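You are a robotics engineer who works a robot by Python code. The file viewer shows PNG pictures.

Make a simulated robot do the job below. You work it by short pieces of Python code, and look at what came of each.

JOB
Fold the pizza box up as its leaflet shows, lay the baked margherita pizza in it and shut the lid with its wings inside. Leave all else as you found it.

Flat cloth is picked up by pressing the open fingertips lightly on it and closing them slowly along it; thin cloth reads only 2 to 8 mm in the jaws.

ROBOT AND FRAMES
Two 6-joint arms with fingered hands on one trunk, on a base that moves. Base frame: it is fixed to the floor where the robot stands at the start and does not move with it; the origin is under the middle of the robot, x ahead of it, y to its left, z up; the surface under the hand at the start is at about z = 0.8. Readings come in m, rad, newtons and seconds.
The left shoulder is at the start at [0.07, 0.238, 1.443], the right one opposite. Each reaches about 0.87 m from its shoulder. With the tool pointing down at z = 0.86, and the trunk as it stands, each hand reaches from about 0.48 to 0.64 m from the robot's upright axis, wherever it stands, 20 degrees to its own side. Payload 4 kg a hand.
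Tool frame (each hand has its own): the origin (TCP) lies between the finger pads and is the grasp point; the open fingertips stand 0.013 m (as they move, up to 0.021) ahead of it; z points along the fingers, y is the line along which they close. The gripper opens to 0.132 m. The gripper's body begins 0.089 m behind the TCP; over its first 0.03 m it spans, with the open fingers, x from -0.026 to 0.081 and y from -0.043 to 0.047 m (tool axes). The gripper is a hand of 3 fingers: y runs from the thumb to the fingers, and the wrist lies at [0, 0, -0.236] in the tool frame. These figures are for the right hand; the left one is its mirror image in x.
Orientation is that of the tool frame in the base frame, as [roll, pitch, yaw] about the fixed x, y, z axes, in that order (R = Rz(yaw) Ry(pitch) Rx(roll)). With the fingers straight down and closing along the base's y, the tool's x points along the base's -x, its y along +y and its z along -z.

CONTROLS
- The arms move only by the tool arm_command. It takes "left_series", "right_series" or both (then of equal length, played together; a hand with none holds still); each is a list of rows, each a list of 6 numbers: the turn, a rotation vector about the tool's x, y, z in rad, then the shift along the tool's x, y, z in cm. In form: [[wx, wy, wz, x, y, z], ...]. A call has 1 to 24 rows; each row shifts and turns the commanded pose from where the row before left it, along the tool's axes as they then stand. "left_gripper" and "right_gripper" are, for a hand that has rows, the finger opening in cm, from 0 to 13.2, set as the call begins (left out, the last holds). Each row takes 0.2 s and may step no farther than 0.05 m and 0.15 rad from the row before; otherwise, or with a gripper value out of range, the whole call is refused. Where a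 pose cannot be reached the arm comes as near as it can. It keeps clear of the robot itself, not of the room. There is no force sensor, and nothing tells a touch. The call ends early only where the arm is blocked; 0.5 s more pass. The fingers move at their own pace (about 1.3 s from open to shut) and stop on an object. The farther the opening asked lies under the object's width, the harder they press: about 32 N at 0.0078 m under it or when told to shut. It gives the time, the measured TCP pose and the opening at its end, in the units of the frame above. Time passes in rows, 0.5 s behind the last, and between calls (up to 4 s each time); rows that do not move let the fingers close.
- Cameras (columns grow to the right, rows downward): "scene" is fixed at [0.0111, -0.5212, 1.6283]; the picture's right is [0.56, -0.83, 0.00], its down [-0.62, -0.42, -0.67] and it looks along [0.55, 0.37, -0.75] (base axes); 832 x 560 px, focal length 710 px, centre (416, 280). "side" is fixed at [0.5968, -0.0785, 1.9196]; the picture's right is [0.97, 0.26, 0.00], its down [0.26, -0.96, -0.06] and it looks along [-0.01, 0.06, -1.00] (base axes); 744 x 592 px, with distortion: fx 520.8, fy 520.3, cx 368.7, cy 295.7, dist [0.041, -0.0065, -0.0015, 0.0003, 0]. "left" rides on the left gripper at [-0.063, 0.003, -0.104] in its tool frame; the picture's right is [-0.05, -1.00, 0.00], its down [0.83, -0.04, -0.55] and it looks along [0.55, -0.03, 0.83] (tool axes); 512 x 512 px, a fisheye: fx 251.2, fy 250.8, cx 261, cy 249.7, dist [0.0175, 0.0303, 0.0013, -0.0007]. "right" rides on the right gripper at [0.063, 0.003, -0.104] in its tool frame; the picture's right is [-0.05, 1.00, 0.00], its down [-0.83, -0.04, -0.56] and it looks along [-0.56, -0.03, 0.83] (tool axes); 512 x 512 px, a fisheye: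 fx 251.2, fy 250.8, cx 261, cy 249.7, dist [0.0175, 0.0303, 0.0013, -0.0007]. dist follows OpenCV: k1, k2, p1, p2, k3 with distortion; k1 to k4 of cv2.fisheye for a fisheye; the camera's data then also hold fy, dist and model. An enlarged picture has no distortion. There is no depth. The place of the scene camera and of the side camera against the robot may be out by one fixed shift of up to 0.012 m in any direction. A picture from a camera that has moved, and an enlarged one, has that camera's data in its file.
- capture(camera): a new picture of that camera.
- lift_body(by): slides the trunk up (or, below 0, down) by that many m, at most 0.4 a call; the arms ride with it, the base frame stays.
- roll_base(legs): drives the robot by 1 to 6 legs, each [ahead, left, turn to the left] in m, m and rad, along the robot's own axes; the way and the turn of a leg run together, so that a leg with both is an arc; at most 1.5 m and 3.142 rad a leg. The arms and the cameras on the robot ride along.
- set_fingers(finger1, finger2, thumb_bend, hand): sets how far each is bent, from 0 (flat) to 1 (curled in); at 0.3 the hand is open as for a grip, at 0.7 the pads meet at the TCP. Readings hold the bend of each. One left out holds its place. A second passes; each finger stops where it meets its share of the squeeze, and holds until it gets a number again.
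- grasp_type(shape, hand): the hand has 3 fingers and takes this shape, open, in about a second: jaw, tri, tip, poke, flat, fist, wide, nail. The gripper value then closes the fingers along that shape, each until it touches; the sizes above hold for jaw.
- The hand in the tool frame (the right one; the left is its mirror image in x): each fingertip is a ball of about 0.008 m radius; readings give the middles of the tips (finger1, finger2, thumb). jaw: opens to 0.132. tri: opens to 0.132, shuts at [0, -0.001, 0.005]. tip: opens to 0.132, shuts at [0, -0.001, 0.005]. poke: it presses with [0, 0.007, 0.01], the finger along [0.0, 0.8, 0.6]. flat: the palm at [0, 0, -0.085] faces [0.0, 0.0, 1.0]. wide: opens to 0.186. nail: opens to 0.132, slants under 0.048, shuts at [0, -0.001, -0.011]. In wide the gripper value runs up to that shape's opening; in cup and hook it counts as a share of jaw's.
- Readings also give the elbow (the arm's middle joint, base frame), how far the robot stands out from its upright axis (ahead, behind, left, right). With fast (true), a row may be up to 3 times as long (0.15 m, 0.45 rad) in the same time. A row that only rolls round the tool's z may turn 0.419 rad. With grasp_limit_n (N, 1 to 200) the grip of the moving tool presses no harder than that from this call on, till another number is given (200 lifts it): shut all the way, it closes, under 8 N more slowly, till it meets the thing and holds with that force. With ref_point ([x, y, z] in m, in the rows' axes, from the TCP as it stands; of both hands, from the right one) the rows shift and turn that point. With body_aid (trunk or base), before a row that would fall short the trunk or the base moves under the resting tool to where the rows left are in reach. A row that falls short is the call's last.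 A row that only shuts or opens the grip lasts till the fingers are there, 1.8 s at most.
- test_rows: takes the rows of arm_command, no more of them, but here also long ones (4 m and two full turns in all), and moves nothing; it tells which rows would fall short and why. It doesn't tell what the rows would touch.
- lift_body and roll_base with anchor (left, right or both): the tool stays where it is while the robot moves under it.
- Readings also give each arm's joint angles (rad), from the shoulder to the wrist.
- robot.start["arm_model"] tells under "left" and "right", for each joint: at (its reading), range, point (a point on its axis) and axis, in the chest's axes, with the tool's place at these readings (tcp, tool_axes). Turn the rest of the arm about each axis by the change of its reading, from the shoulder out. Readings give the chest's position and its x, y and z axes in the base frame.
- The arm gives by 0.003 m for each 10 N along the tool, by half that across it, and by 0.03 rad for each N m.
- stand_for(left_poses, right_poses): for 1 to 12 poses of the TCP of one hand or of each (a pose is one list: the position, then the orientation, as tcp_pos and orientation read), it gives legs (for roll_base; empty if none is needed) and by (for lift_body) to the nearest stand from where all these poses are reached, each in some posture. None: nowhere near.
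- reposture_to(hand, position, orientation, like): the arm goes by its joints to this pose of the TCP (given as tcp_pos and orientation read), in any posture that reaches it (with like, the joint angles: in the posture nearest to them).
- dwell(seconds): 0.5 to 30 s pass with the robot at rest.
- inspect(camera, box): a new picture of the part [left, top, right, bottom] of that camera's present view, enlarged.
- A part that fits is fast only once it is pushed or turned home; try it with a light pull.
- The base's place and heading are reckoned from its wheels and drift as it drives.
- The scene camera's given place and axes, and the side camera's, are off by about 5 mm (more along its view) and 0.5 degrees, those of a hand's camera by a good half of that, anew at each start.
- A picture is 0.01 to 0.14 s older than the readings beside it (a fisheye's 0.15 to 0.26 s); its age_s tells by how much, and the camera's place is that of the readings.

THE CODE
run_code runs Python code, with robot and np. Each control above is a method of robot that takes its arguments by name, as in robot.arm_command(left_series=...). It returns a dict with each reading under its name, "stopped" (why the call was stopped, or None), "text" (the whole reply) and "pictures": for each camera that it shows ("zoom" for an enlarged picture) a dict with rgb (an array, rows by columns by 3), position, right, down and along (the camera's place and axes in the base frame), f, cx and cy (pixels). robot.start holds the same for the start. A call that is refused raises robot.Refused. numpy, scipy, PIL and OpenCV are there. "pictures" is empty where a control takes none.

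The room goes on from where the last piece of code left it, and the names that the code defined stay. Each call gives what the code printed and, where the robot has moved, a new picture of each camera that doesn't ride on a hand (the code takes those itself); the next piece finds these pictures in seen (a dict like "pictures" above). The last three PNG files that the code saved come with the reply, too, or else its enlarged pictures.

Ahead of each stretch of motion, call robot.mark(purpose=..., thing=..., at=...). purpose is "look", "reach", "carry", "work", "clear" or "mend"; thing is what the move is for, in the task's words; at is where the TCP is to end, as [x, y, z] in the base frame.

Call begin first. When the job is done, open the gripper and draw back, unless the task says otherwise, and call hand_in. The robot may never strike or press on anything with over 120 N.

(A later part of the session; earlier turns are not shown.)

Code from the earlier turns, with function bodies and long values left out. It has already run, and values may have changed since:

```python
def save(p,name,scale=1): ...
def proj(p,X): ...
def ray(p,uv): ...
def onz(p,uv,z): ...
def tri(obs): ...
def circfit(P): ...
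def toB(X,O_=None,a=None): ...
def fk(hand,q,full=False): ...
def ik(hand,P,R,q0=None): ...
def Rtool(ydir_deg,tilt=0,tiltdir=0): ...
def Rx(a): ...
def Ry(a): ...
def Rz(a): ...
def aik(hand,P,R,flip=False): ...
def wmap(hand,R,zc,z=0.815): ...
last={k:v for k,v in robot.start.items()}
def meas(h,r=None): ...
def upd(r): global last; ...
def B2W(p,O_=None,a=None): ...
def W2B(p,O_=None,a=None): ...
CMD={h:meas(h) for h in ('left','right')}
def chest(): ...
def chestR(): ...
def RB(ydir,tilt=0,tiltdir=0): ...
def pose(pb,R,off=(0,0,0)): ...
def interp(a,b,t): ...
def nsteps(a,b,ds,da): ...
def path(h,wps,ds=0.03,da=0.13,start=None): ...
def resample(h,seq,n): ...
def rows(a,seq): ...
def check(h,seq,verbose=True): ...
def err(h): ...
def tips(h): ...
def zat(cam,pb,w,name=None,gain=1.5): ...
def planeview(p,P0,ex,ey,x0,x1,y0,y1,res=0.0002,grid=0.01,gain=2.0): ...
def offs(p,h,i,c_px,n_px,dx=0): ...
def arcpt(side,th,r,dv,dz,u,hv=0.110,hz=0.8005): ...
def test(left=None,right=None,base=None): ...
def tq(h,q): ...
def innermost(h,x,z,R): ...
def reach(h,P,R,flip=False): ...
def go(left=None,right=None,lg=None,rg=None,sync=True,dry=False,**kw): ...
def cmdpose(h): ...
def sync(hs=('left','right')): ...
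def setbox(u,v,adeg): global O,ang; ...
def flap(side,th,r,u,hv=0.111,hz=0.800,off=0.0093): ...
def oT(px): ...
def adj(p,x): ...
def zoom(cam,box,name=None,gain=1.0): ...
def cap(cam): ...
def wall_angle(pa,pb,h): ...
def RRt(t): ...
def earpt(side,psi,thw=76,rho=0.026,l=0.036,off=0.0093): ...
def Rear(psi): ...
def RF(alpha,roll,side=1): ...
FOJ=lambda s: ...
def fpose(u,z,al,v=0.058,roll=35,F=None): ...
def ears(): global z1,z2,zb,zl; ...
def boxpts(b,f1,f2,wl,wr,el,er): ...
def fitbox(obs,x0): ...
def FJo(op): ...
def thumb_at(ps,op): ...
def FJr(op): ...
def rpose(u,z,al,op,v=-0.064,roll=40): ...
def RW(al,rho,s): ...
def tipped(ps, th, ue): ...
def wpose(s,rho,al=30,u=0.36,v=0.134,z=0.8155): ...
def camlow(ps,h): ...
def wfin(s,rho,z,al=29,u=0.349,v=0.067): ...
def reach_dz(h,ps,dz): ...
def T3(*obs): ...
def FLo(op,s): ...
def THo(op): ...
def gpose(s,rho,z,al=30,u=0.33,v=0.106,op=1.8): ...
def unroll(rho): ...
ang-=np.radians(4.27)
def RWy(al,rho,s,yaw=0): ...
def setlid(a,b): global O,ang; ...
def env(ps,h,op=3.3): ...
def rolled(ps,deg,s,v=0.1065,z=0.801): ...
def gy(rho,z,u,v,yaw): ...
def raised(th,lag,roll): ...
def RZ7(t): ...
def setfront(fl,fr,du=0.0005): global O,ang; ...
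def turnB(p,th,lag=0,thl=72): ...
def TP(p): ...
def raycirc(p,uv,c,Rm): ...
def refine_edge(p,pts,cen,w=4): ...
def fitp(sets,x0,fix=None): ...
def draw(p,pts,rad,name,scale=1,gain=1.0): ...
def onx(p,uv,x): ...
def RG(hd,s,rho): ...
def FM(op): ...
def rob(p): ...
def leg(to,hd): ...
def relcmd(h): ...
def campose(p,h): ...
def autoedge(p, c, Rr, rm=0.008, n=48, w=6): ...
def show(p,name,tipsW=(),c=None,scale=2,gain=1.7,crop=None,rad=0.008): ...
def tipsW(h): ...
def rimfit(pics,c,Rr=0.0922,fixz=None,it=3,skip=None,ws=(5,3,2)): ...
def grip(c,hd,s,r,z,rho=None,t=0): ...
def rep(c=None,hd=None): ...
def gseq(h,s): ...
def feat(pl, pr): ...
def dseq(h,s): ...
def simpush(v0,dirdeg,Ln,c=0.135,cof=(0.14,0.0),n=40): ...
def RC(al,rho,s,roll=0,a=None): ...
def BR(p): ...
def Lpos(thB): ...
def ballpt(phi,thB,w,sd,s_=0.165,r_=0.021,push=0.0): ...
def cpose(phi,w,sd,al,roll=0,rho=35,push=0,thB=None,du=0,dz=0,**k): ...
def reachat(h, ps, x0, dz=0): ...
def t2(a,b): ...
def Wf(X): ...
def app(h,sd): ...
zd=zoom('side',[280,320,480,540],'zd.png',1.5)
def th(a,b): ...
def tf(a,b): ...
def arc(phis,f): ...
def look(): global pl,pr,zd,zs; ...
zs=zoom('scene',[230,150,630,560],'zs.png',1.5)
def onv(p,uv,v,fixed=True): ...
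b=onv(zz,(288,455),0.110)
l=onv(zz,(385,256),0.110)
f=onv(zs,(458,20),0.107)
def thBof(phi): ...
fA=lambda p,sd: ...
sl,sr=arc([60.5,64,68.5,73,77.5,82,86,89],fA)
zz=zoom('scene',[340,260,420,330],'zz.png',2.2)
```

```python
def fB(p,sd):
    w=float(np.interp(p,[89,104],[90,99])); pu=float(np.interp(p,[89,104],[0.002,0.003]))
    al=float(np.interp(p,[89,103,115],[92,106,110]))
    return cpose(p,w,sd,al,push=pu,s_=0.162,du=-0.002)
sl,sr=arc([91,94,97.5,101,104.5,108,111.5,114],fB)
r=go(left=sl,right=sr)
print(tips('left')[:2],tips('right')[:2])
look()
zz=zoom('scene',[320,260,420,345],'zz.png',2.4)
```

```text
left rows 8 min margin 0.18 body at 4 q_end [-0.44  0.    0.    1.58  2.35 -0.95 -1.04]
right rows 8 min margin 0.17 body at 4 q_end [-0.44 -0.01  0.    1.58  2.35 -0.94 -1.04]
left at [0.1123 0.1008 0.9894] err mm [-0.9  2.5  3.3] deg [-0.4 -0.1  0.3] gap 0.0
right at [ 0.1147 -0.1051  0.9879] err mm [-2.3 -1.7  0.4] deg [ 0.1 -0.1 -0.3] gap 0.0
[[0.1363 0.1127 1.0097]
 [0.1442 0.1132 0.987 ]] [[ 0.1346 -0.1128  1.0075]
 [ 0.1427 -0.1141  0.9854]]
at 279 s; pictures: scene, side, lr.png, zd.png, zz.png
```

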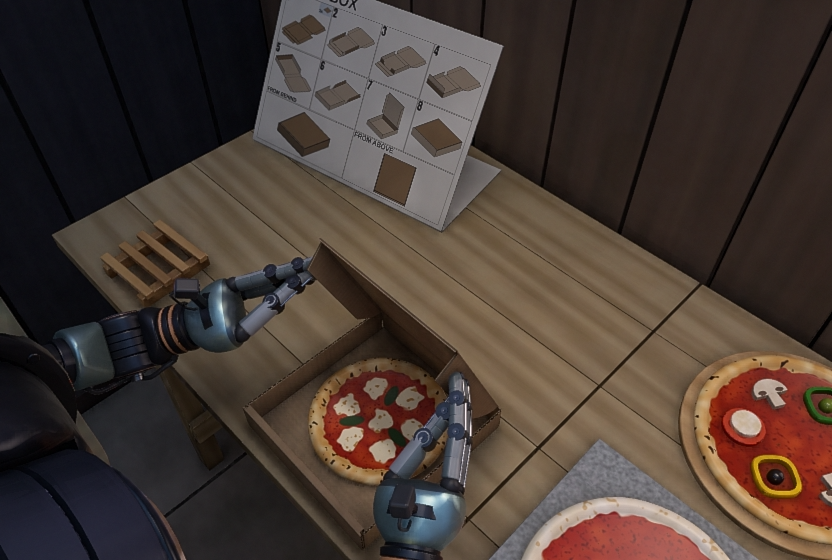

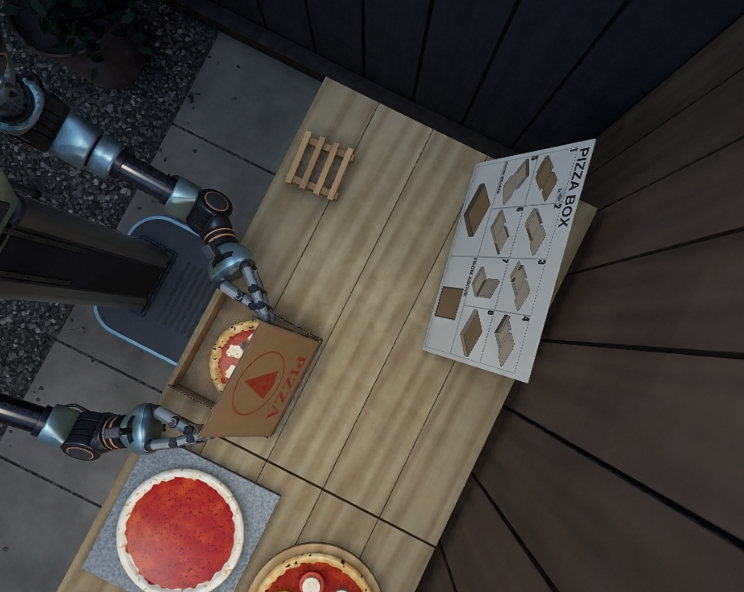

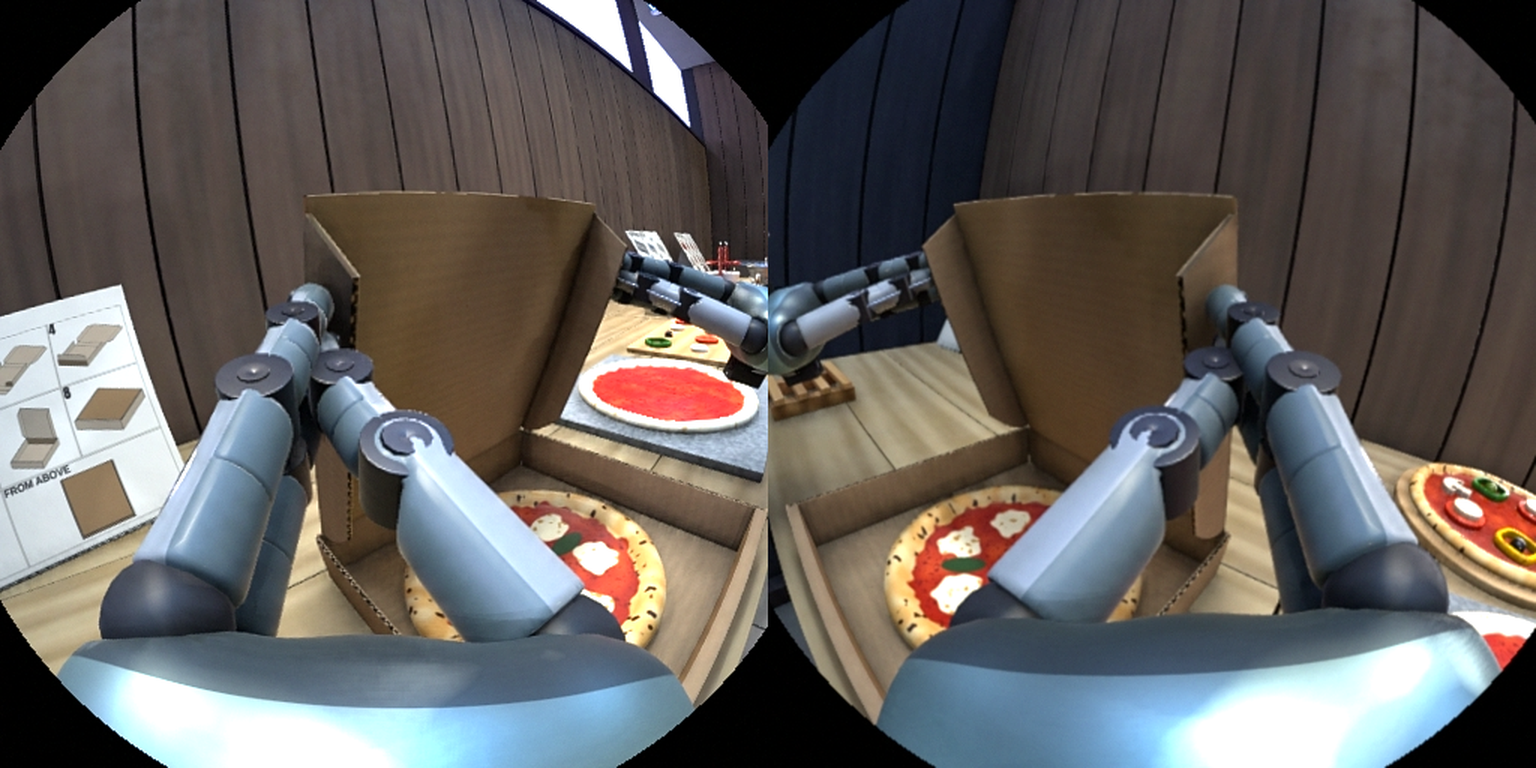

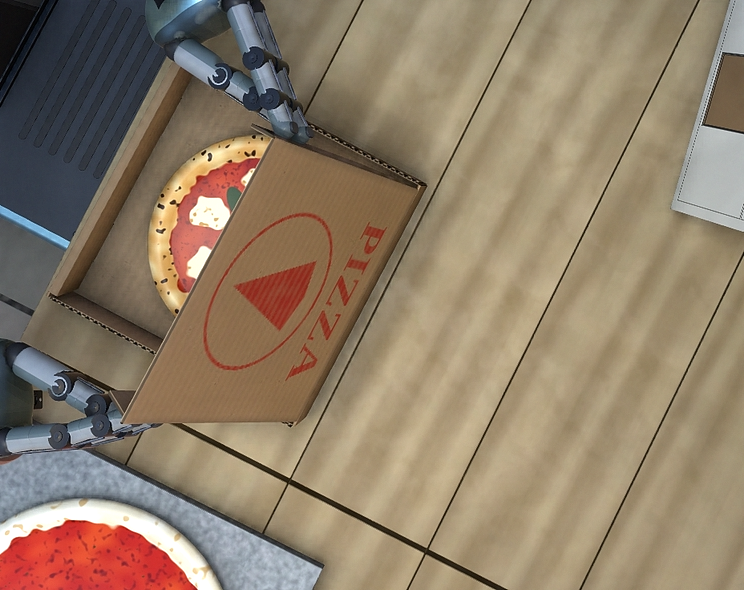

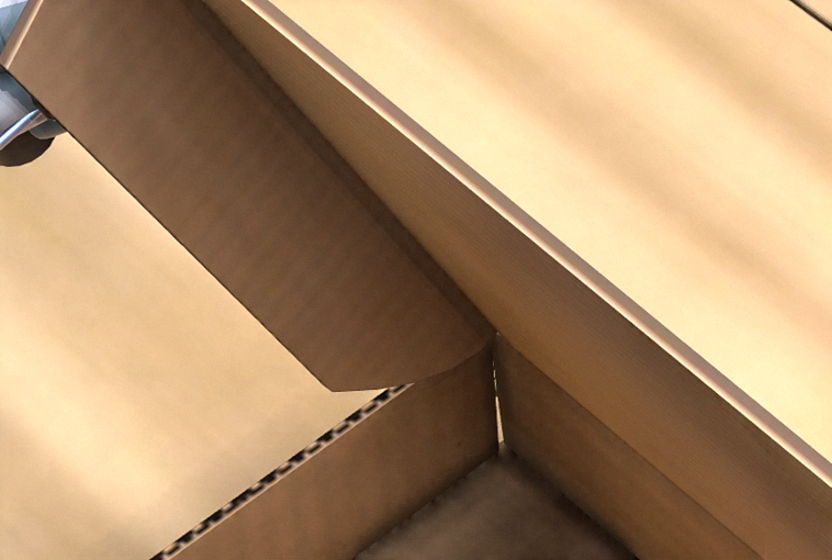

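```python
fl_,fr_=th((305,196),(954,205)),th((594,203),(1236,197)); wl_,wr_=th((358,277),(922,247)),th((625,246),(1177,277))
print(fl_,fr_,wl_,wr_)
Lp=np.array([0.229,0,0.8455]); far=(fl_[0]+fr_[0])/2; es=(far-Lp)*[1,0,1]; print(np.linalg.norm(es)); es/=np.linalg.norm(es); en=np.array([-es[2],0,es[0]]); print('phi',np.degrees(np.arctan2(es[2],es[0])))
for t in list(tips('left')[:2])+list(tips('right')[:2])+[wl_[0],wr_[0]]: print(round((t-Lp)@es,4),round((t-Lp)@en,4),round(t[1],4))
print('front',Wf(onz(zd,(49,296),0.8445)).round(4),'rear L',Wf(onz(zd,(427,186),0.8445)).round(4),'rear R',Wf(onz(zd,(291,427),0.8445)).round(4))
print(last['left_fingertips'],last['right_fingertips'])
```

```text
(array([0.1433, 0.1055, 1.047 ]), 0.0001) (array([ 0.1415, -0.1104,  1.0473]), 0.0002) (array([0.1191, 0.1019, 1.0148]), 0.0006) (array([ 0.1177, -0.1054,  1.0152]), 0.0006)
0.21945906793750836
phi 113.24144192779714
0.1874 0.0204 0.1127
0.1635 0.0221 0.1132
0.1861 0.0229 -0.1128
0.1626 0.0241 -0.1141
0.1989 0.0342 0.1019
0.1998 0.0353 -0.1054
front [-0.0047 -0.109   0.8445] rear L [0.2335 0.1137 0.8445] rear R [ 0.2239 -0.1133  0.8445]
[[-0.011, 0.0265, 0.0175], [0.013, 0.0268, 0.0169], [-0.0011, 0.0231, 0.0015]] [[0.0117, 0.0208, 0.0164], [-0.0118, 0.022, 0.0158], [-0.0007, 0.0233, 0.0013]]
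at 279 s; pictures: none, as the robot has not moved
```

```python
def fC(p,sd):
    ro=float(np.interp(p,[114,124],[0,18])); pu=float(np.interp(p,[114,122],[0.003,0.006]))
    al=float(np.interp(p,[114,122,168],[110,110,82]))
    return cpose(p,99,sd,al,roll=ro,push=pu,s_=0.162,du=-0.002)
sl,sr=arc([116.5,119.5,123,127,131.5,136,140,143.5,146],fC)
sl2,sr2=arc([150,155,160,164,168],fC)
print([ '%.2f%s'%reach('left',*a)[1:] for a in sl+sl2])
go(left=sl+sl2,right=sr+sr2,dry=True)
r=go(left=sl,right=sr)
print(tips('left')[:2],tips('right')[:2])
print(last['left_fingertips'],last['right_fingertips'])
look()
zz=zoom('scene',[240,280,520,520],'zz.png',1.8)
```

```text
['0.18body', '0.18body', '0.18body', '0.18body', '0.18body', '0.18body', '0.18body', '0.18body', '0.19body', '0.19body', '0.19body', '0.19body', '0.19body', '0.18body']
left rows 14 min margin 0.18 body at 0 q_end [-0.62  0.    0.    1.61  2.12 -0.74 -0.37]
right rows 14 min margin 0.17 body at 1 q_end [-0.61 -0.01  0.    1.6   2.12 -0.74 -0.39]
left rows 9 min margin 0.18 body at 0 q_end [-0.61  0.01  0.    1.64  2.27 -0.85 -0.59]
right rows 9 min margin 0.17 body at 1 q_end [-0.6  -0.01  0.    1.63  2.27 -0.85 -0.6 ]
left at [0.0546 0.1015 0.9353] err mm [-1.7  2.2  1.5] deg [ 0.1 -0.2  0.4] gap 0.0
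right at [ 0.0583 -0.1056  0.9344] err mm [-2.  -1.5  2.2] deg [-0.  -0.4 -0.5] gap 0.0
[[0.0827 0.1146 0.9417]
 [0.0804 0.108  0.9193]] [[ 0.0835 -0.1151  0.9419]
 [ 0.0841 -0.1124  0.918 ]]
[[-0.0118, 0.0246, 0.016], [0.0117, 0.0238, 0.0161], [0.0004, 0.0236, 0.0012]] [[0.0116, 0.0199, 0.0159], [-0.0121, 0.0241, 0.016], [-0.0007, 0.0233, 0.0013]]
at 281 s; pictures: scene, side, lr.png, zd.png, zz.png
```

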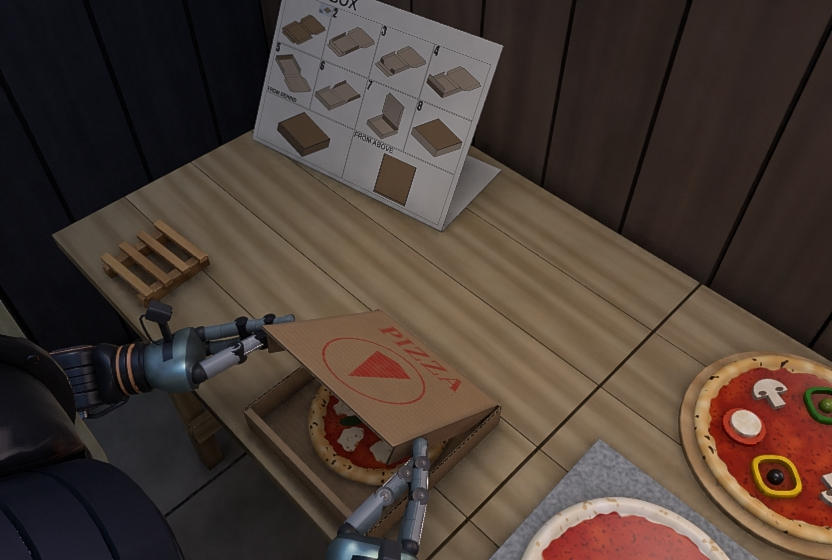

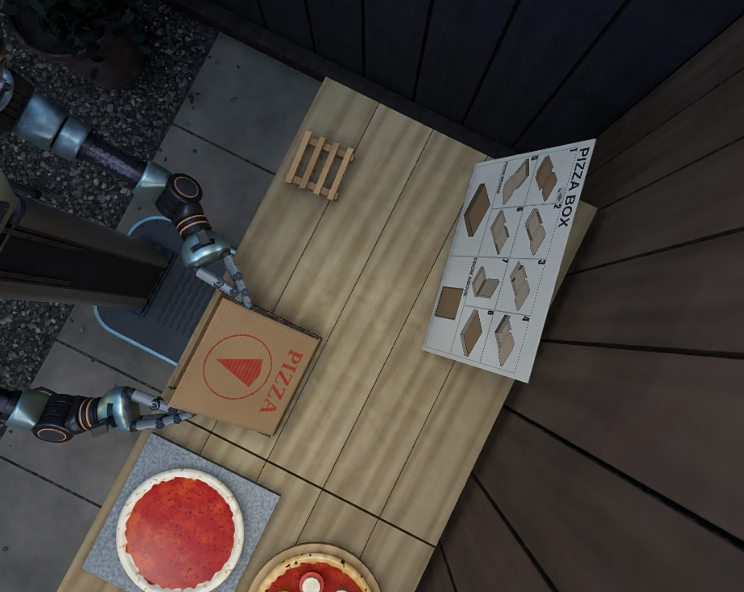

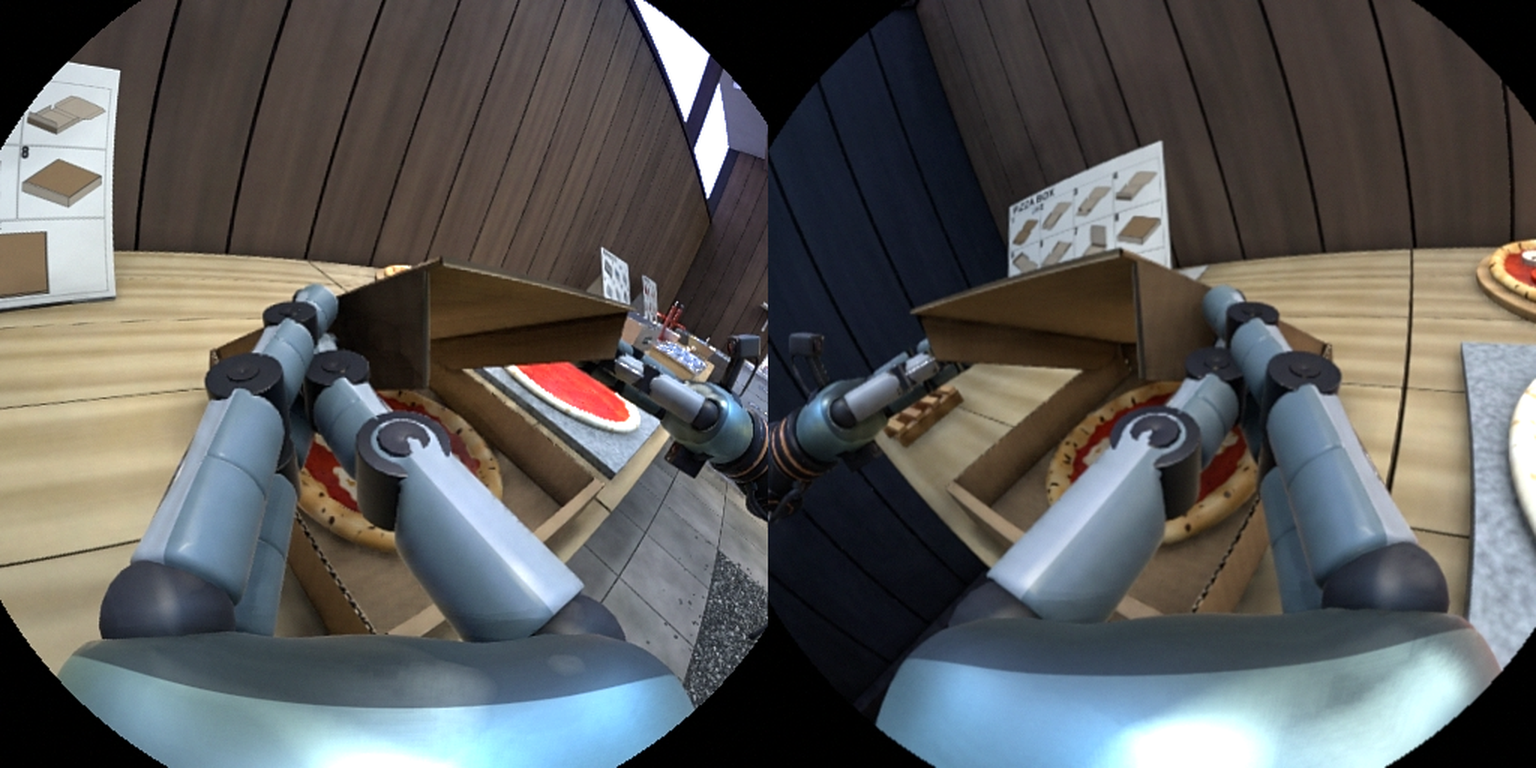

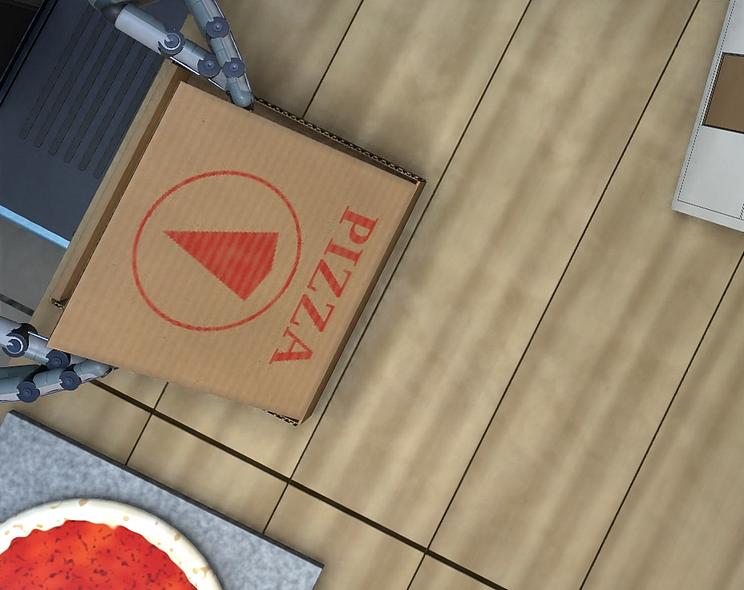

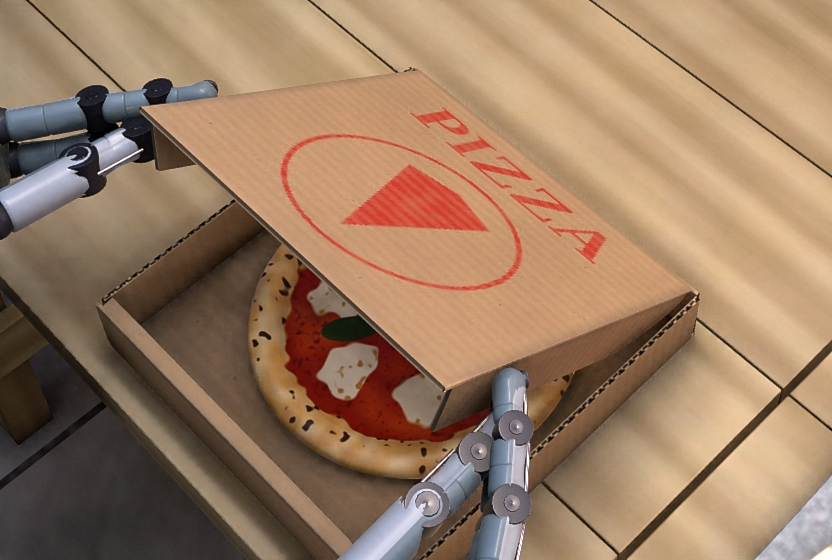

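```python
fl_,fr_=th((441,259),(911,312)),th((632,309),(1121,251)); wl_,wr_=th((428,388),(932,362)),th((614,358),(1139,378))
print(fl_,fr_,wl_,wr_)
Lp=np.array([0.229,0,0.8455]); far=(fl_[0]+fr_[0])/2; es=(far-Lp)*[1,0,1]; print(np.linalg.norm(es)); es/=np.linalg.norm(es); en=np.array([-es[2],0,es[0]]); print('phi',np.degrees(np.arctan2(es[2],es[0])))
for t in list(tips('left'))+list(tips('right'))+[wl_[0],wr_[0]]: print(round((t-Lp)@es,4),round((t-Lp)@en,4),round(t[1],4))
a=zoom('left',[360,190,450,280],None); b=zoom('right',[60,190,150,280],None)
save(np.hstack([show(a,None,(),None,1.4,2.4),show(b,None,(),None,1.4,2.4)]),'lr.png')
z5=zoom('scene',[385,420,455,490],'z5.png',2.0)
z6=zoom('scene',[235,300,315,365],'z6.png',2.0)
print('front',Wf(onz(zd,(52,300),0.8445)).round(4),'rear L',Wf(onz(zd,(426,181),0.8445)).round(4),'rear R',Wf(onz(zd,(297,426),0.8445)).round(4))
```

```text
(array([0.0468, 0.101 , 0.9702]), 0.0006) (array([ 0.0508, -0.1108,  0.97  ]), 0.0006) (array([0.0406, 0.093 , 0.9318]), 0.0003) (array([ 0.0444, -0.1057,  0.9329]), 0.0012)
0.21908263281237056
phi 145.3379271691971
0.1751 0.0041 0.1146
0.1642 0.0239 0.108
0.1791 0.0223 0.1192
0.1745 0.0035 -0.1151
0.1604 0.0228 -0.1124
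0.1756 0.0212 -0.123
0.204 0.0362 0.093
0.2015 0.0331 -0.1057
front [-0.0009 -0.1108  0.8445] rear L [0.2309 0.117  0.8445] rear R [ 0.228  -0.1104  0.8445]
at 281 s; pictures: lr.png, z5.png, z6.png
```

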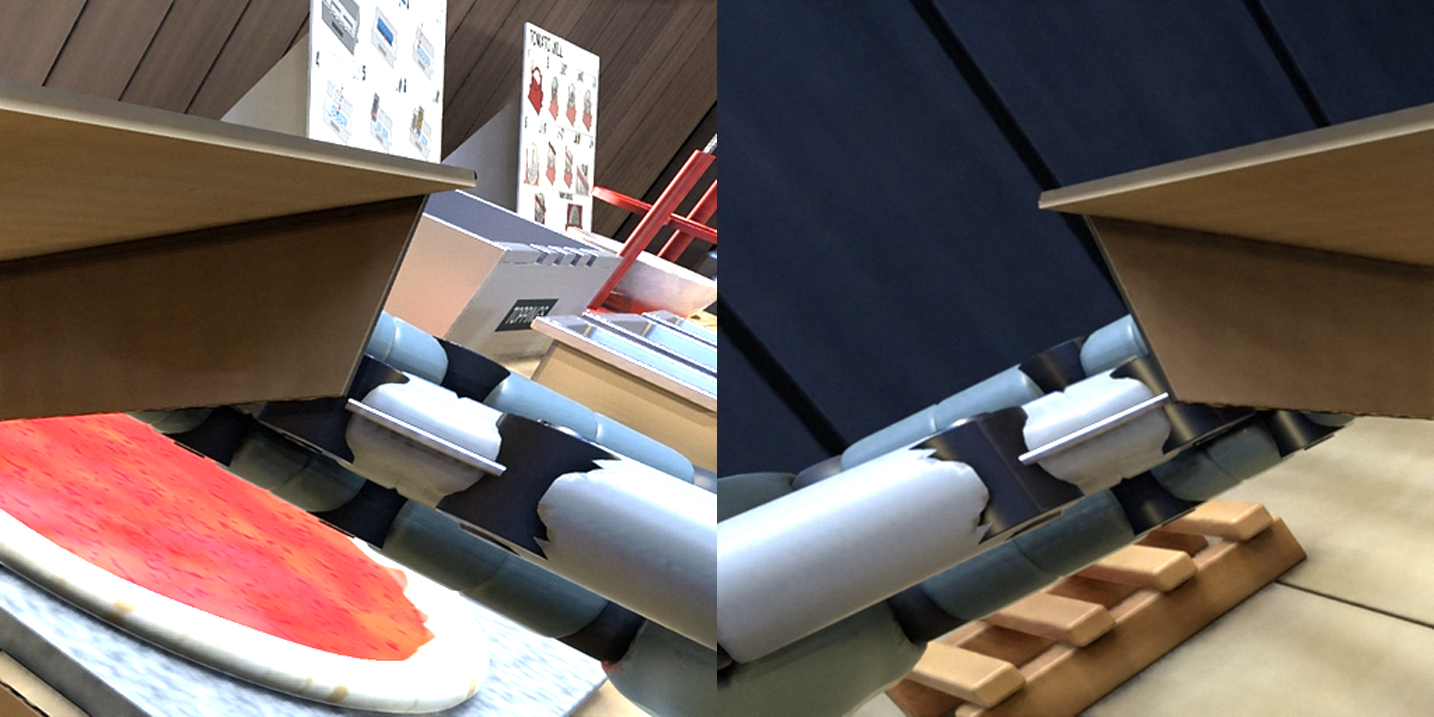

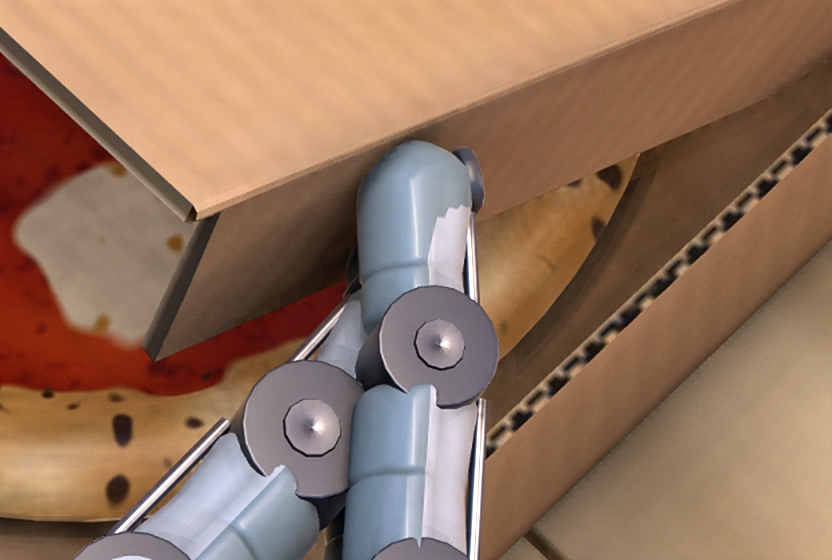

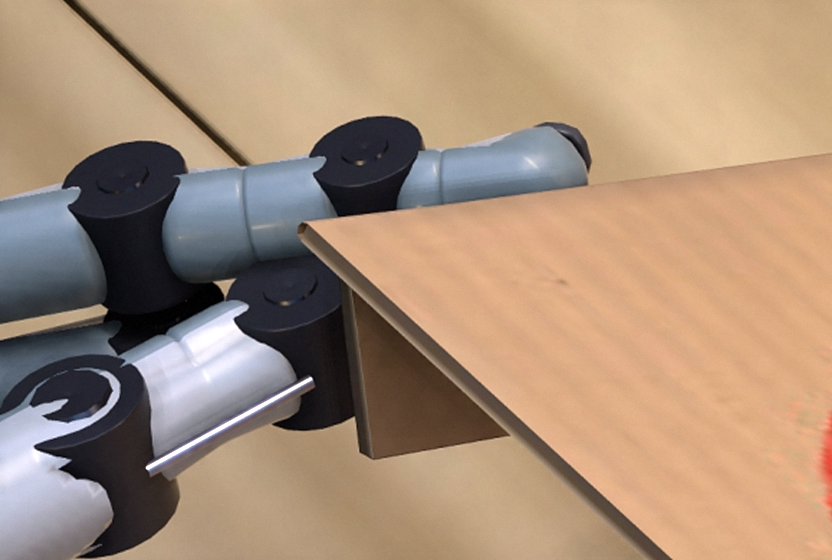

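```python
sl,sr=arc([149.5,153.5,157.5,161.5,165,167.5,169],fC)
r=go(left=sl,right=sr)
print(tips('left')[:2],tips('right')[:2])
print(last['left_fingertips'],last['right_fingertips'])
look()
zz=zoom('scene',[230,280,520,555],'zz.png',1.8)
```

```text
left rows 7 min margin 0.18 body at 6 q_end [-0.61  0.    0.    1.6   2.12 -0.74 -0.38]
right rows 7 min margin 0.17 body at 1 q_end [-0.61 -0.01  0.    1.58  2.13 -0.74 -0.39]
left at [0.0433 0.1016 0.877 ] err mm [-0.9  2.4  0.6] deg [ 0.4 -0.2  0.3] gap 0.0
right at [ 0.0468 -0.1037  0.8748] err mm [-0.9  0.4  1. ] deg [-0.2 -0.6 -0.4] gap 0.0
[[0.0721 0.1148 0.8768]
 [0.0619 0.1052 0.8577]] [[ 0.0731 -0.1132  0.8763]
 [ 0.0682 -0.1105  0.8529]]
[[-0.0118, 0.0246, 0.016], [0.0113, 0.0192, 0.0153], [0.0003, 0.0232, 0.0009]] [[0.0116, 0.0199, 0.0159], [-0.0121, 0.0241, 0.016], [-0.0007, 0.0233, 0.0013]]
at 283 s; pictures: scene, side, lr.png, zd.png, zz.png
```

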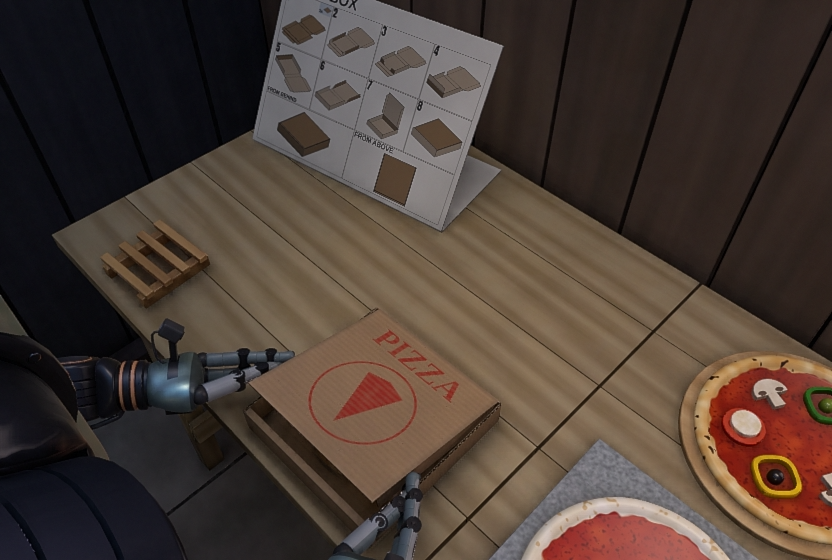

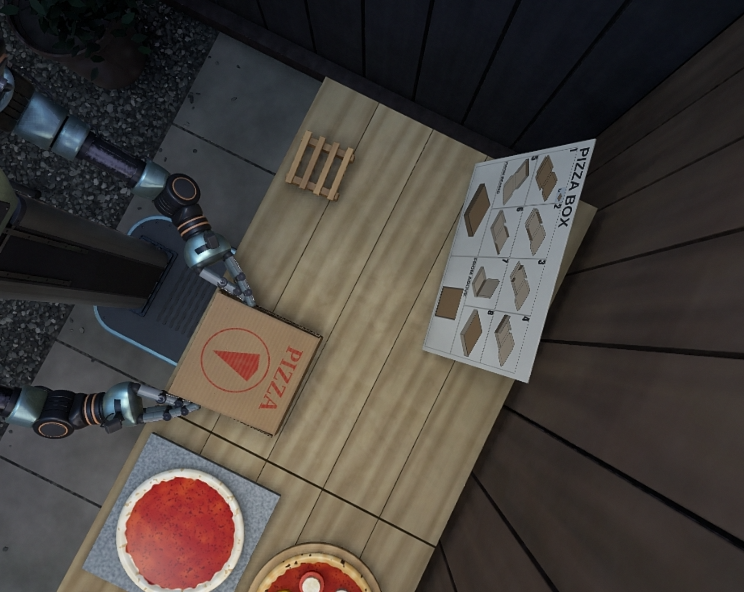

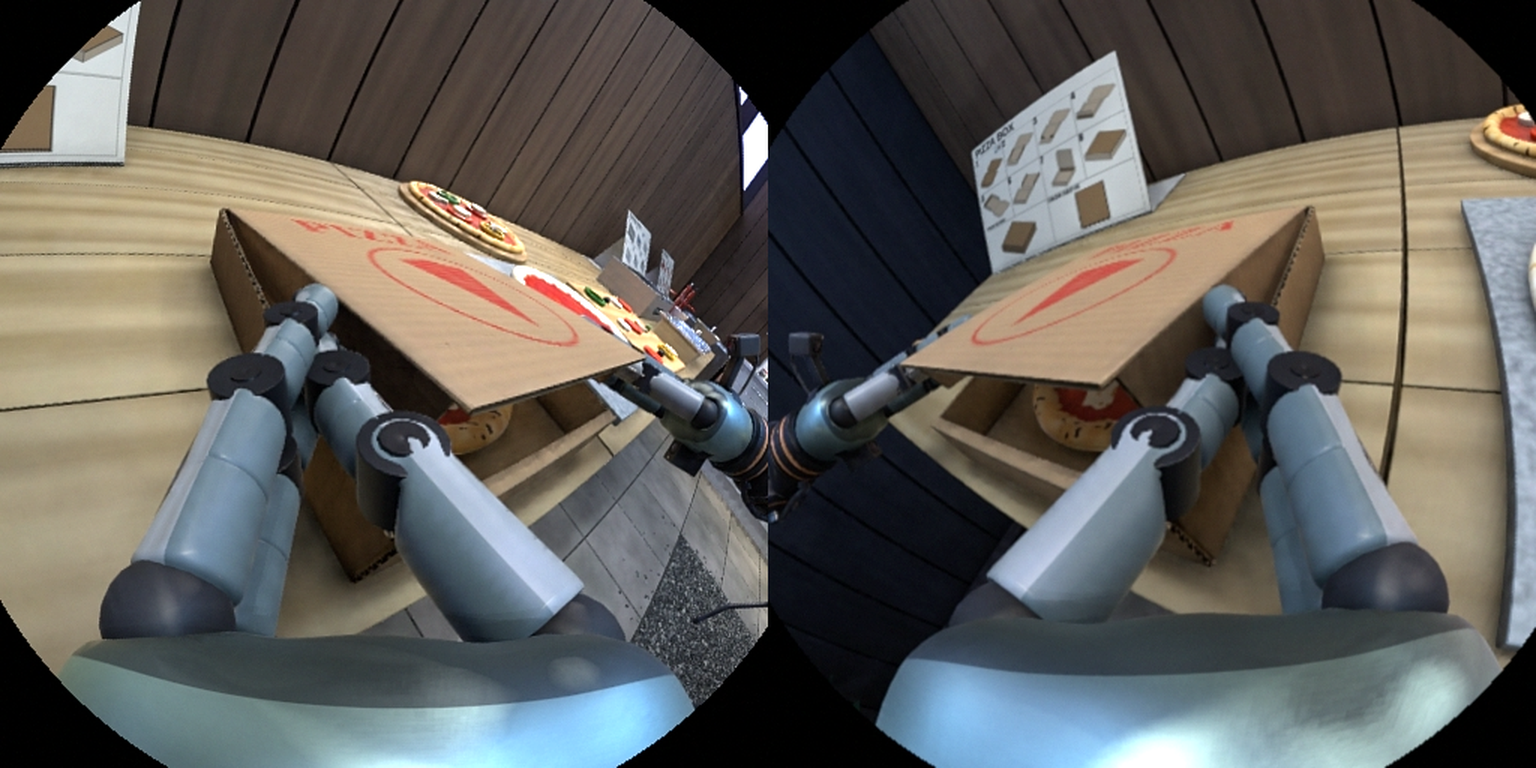

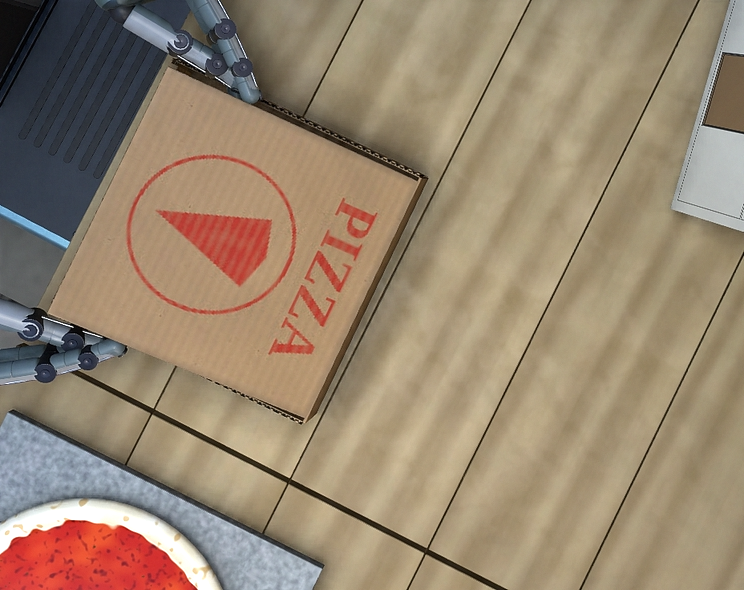

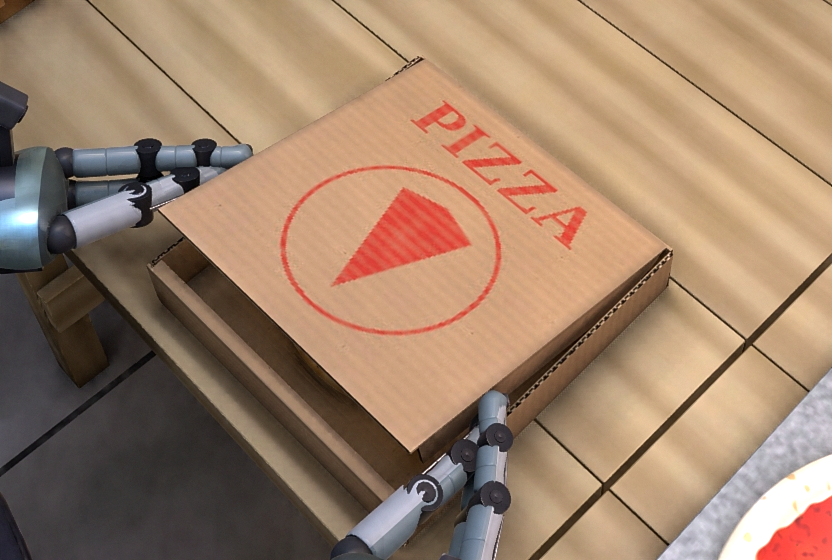

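```python
def rel(h,sd):
    P,R=CMD[h]; o=Rz(ang)@np.array([0,sd,0.])
    return [(P+0.006*o,R),(P+0.013*o+[0,0,0.0005],R),(P+0.021*o+[0,0,0.002],R)]
sl,sr=rel('left',1),rel('right',-1)
robot.mark(purpose='reach',thing='top of the lid (let go of the wings)',at=list(map(float,sl[-1][0])))
r=go(left=sl,right=sr)
print(tips('left')[:2],tips('right')[:2])
print(last['left_fingertips'],last['right_fingertips'])
look()
zz=zoom('scene',[230,280,520,555],'zz.png',1.8)
```

```text
left rows 3 min margin 0.21 body at 0 q_end [-0.62  0.07  0.    1.6   2.19 -0.74 -0.38]
right rows 3 min margin 0.19 body at 0 q_end [-0.61  0.05  0.    1.59  2.19 -0.74 -0.39]
left at [0.0435 0.1212 0.8786] err mm [-0.8  1.   0.2] deg [ 0.  -0.3 -0.2] gap 0.0
right at [ 0.0466 -0.1262  0.8761] err mm [-1.2 -1.1  0.3] deg [-0.1 -0.4  0.1] gap 0.0
[[0.0724 0.1341 0.8784]
 [0.0633 0.1258 0.8576]] [[ 0.073  -0.1354  0.8775]
 [ 0.0674 -0.131   0.8549]]
[[-0.0118, 0.0246, 0.016], [0.0121, 0.0215, 0.0157], [-0.0005, 0.0247, 0.0014]] [[0.0116, 0.0199, 0.0159], [-0.012, 0.0222, 0.0164], [-0.0007, 0.0233, 0.0013]]
at 285 s; pictures: scene, side, lr.png, zd.png, zz.png
```

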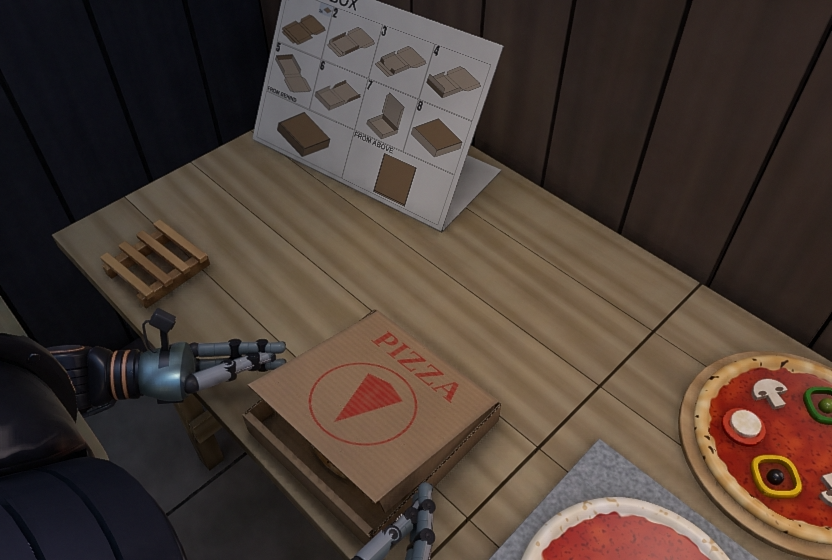

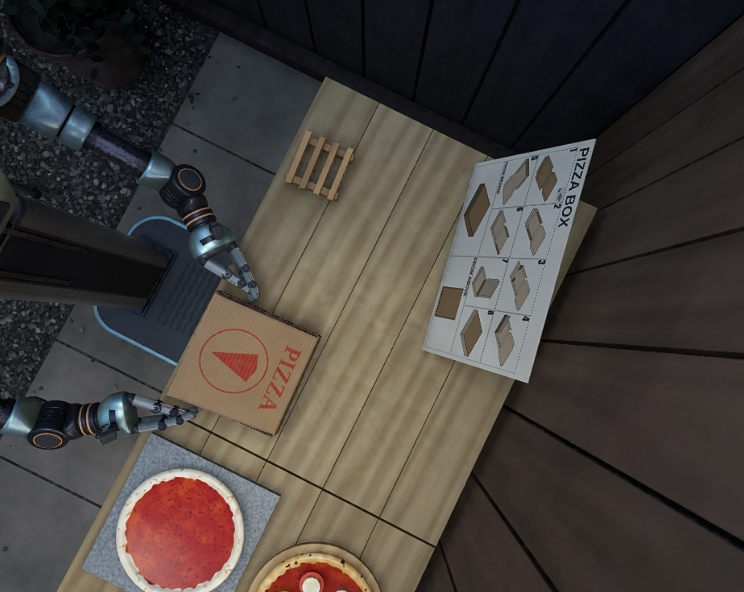

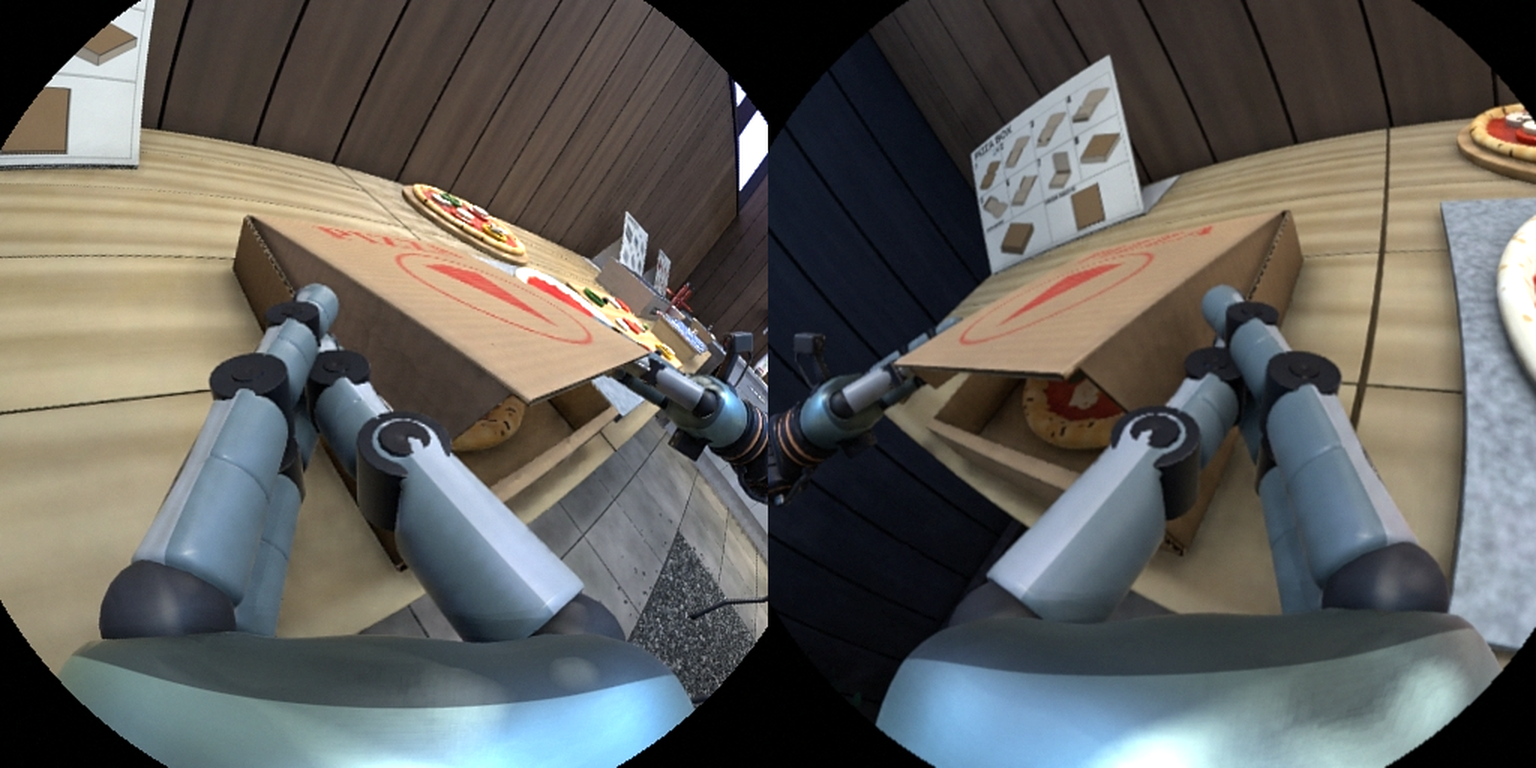

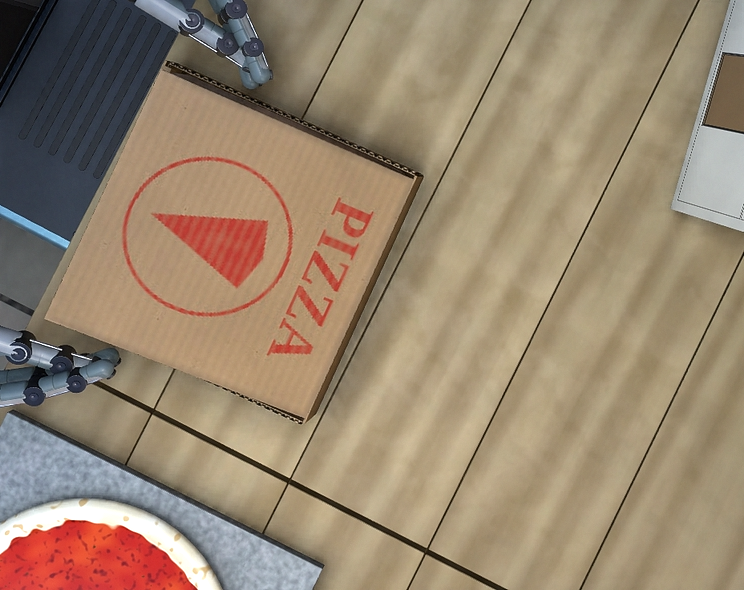

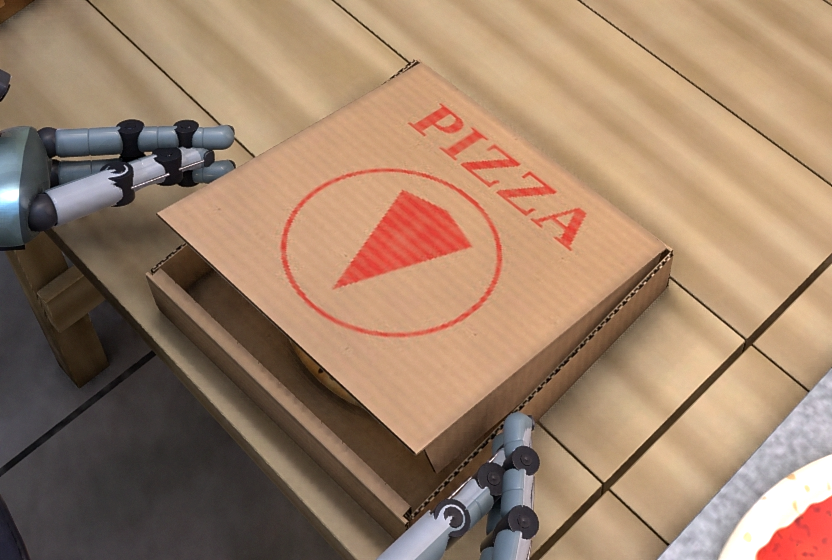

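```python
def tf(a,b):
    X,e=tri([(zd,a),(zz,b)]); return Wf(X).round(4),round(max(e),4)
for nm,a,b in (('lid front L',(165,69),(158,213)),('lid front R',(45,318),(416,454)),('lid rear L',(416,178),(419,64)),('lid rear R',(305,418),(669,249)),('wall front L',(166,62),(145,273)),('wall rear L',(423,174),(414,60)),('wall rear R',(302,424),(673,253))):
    print(nm,tf(a,b))
print('hand: lid front',th((526,402),(893,366)),th((650,349),(1066,377)))
print('wall front R',Wf(onz(zz,(408,523),0.8455)))
```

```text
lid front L (array([0.0076, 0.105 , 0.8943]), 0.0002)
lid front R (array([ 0.0161, -0.1118,  0.8968]), 0.0006)
lid rear L (array([0.2217, 0.1153, 0.8397]), 0.0003)
lid rear R (array([ 0.2314, -0.1028,  0.8426]), 0.001)
wall front L (array([-0.0098,  0.1074,  0.844 ]), 0.0008)
wall rear L (array([0.2243, 0.1216, 0.8365]), 0.0015)
wall rear R (array([ 0.231 , -0.1074,  0.8439]), 0.0002)
hand: lid front (array([0.0084, 0.1001, 0.8936]), 0.0002) (array([ 0.0208, -0.1181,  0.8958]), 0.0011)
wall front R [ 0.0012 -0.1195  0.8455]
at 285 s; pictures: none, as the robot has not moved
```

```python
setfront(np.array([-0.0098,0.1060,0.8445]),np.array([0.0012,-0.1180,0.8445]))
TB={1:np.array([0.012,0.0215,0.0157]),-1:np.array([-0.012,0.0222,0.0164])}
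def tp(sd,u,v,z,al=62,rho=38,roll=0):
    R=RC(al,rho,sd,-roll); return (B2W([u,sd*v,z])-R@TB[sd],R)
def prs(h,sd):
    b=W2B(CMD[h][0]+CMD[h][1]@TB[sd])
    return path(h,[tp(sd,b[0]-0.002,abs(b[1]),0.888,74,36,10)+(0.016,),tp(sd,0.064,0.112,0.908,67,37,4)+(0.02,),tp(sd,0.062,0.08,0.908)+(0.02,),tp(sd,0.061,0.075,0.892)+(0.016,),tp(sd,0.0565,0.075,0.868)+(0.008,),tp(sd,0.055,0.075,0.8505)+(0.0045,)])
sl,sr=prs('left',1),prs('right',-1); print(len(sl),len(sr))
for a in sl: print(W2B(a[0]+a[1]@TB[1]).round(3),round(reach('left',*a)[1],2),end=' | ')
robot.mark(purpose='work',thing='lid of the pizza box (press it home)',at=list(map(float,sl[-1][0])))
r=go(left=sl,right=sr)
print(tips('left')[:2],tips('right')[:2])
look()
zz=zoom('scene',[230,280,520,555],'zz.png',1.8)
```

```text
shift [-0.0043 -0.006 ] 2.8113735945265326
16 17
[0.073 0.127 0.873] 0.25 | [0.072 0.127 0.888] 0.24 | [0.068 0.12  0.898] 0.22 | [0.064 0.112 0.908] 0.19 | [0.063 0.096 0.908] 0.12 | [0.062 0.08  0.908] 0.05 | [0.062 0.077 0.9  ] 0.04 | [0.061 0.075 0.892] 0.04 | [0.06  0.075 0.886] 0.04 | [0.059 0.075 0.88 ] 0.04 | [0.058 0.075 0.874] 0.05 | [0.057 0.075 0.868] 0.05 | [0.056 0.075 0.864] 0.05 | [0.056 0.075 0.859] 0.06 | [0.055 0.075 0.855] 0.06 | [0.055 0.075 0.85 ] 0.06 | left rows 17 min margin 0.04 body at 8 q_end [-0.7  -0.12  0.    1.84  1.41 -0.66  0.09]
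right rows 17 min margin 0.10 body at 8 q_end [-0.65 -0.07  0.    1.83  1.38 -0.73  0.14]
left at [0.0386 0.0675 0.8741] err mm [ 0.6 -0.2  1. ] deg [-0.3 -0.1  0.2] gap 0.0
right at [ 0.0362 -0.0692  0.8728] err mm [-0.9 -1.6 -0.8] deg [ 0.2 -0.2 -0.1] gap 0.0
[[0.0686 0.0771 0.8715]
 [0.0548 0.0734 0.8517]] [[ 0.0635 -0.0751  0.8715]
 [ 0.0541 -0.0765  0.8498]]
at 288 s; pictures: scene, side, lr.png, zd.png, zz.png
```

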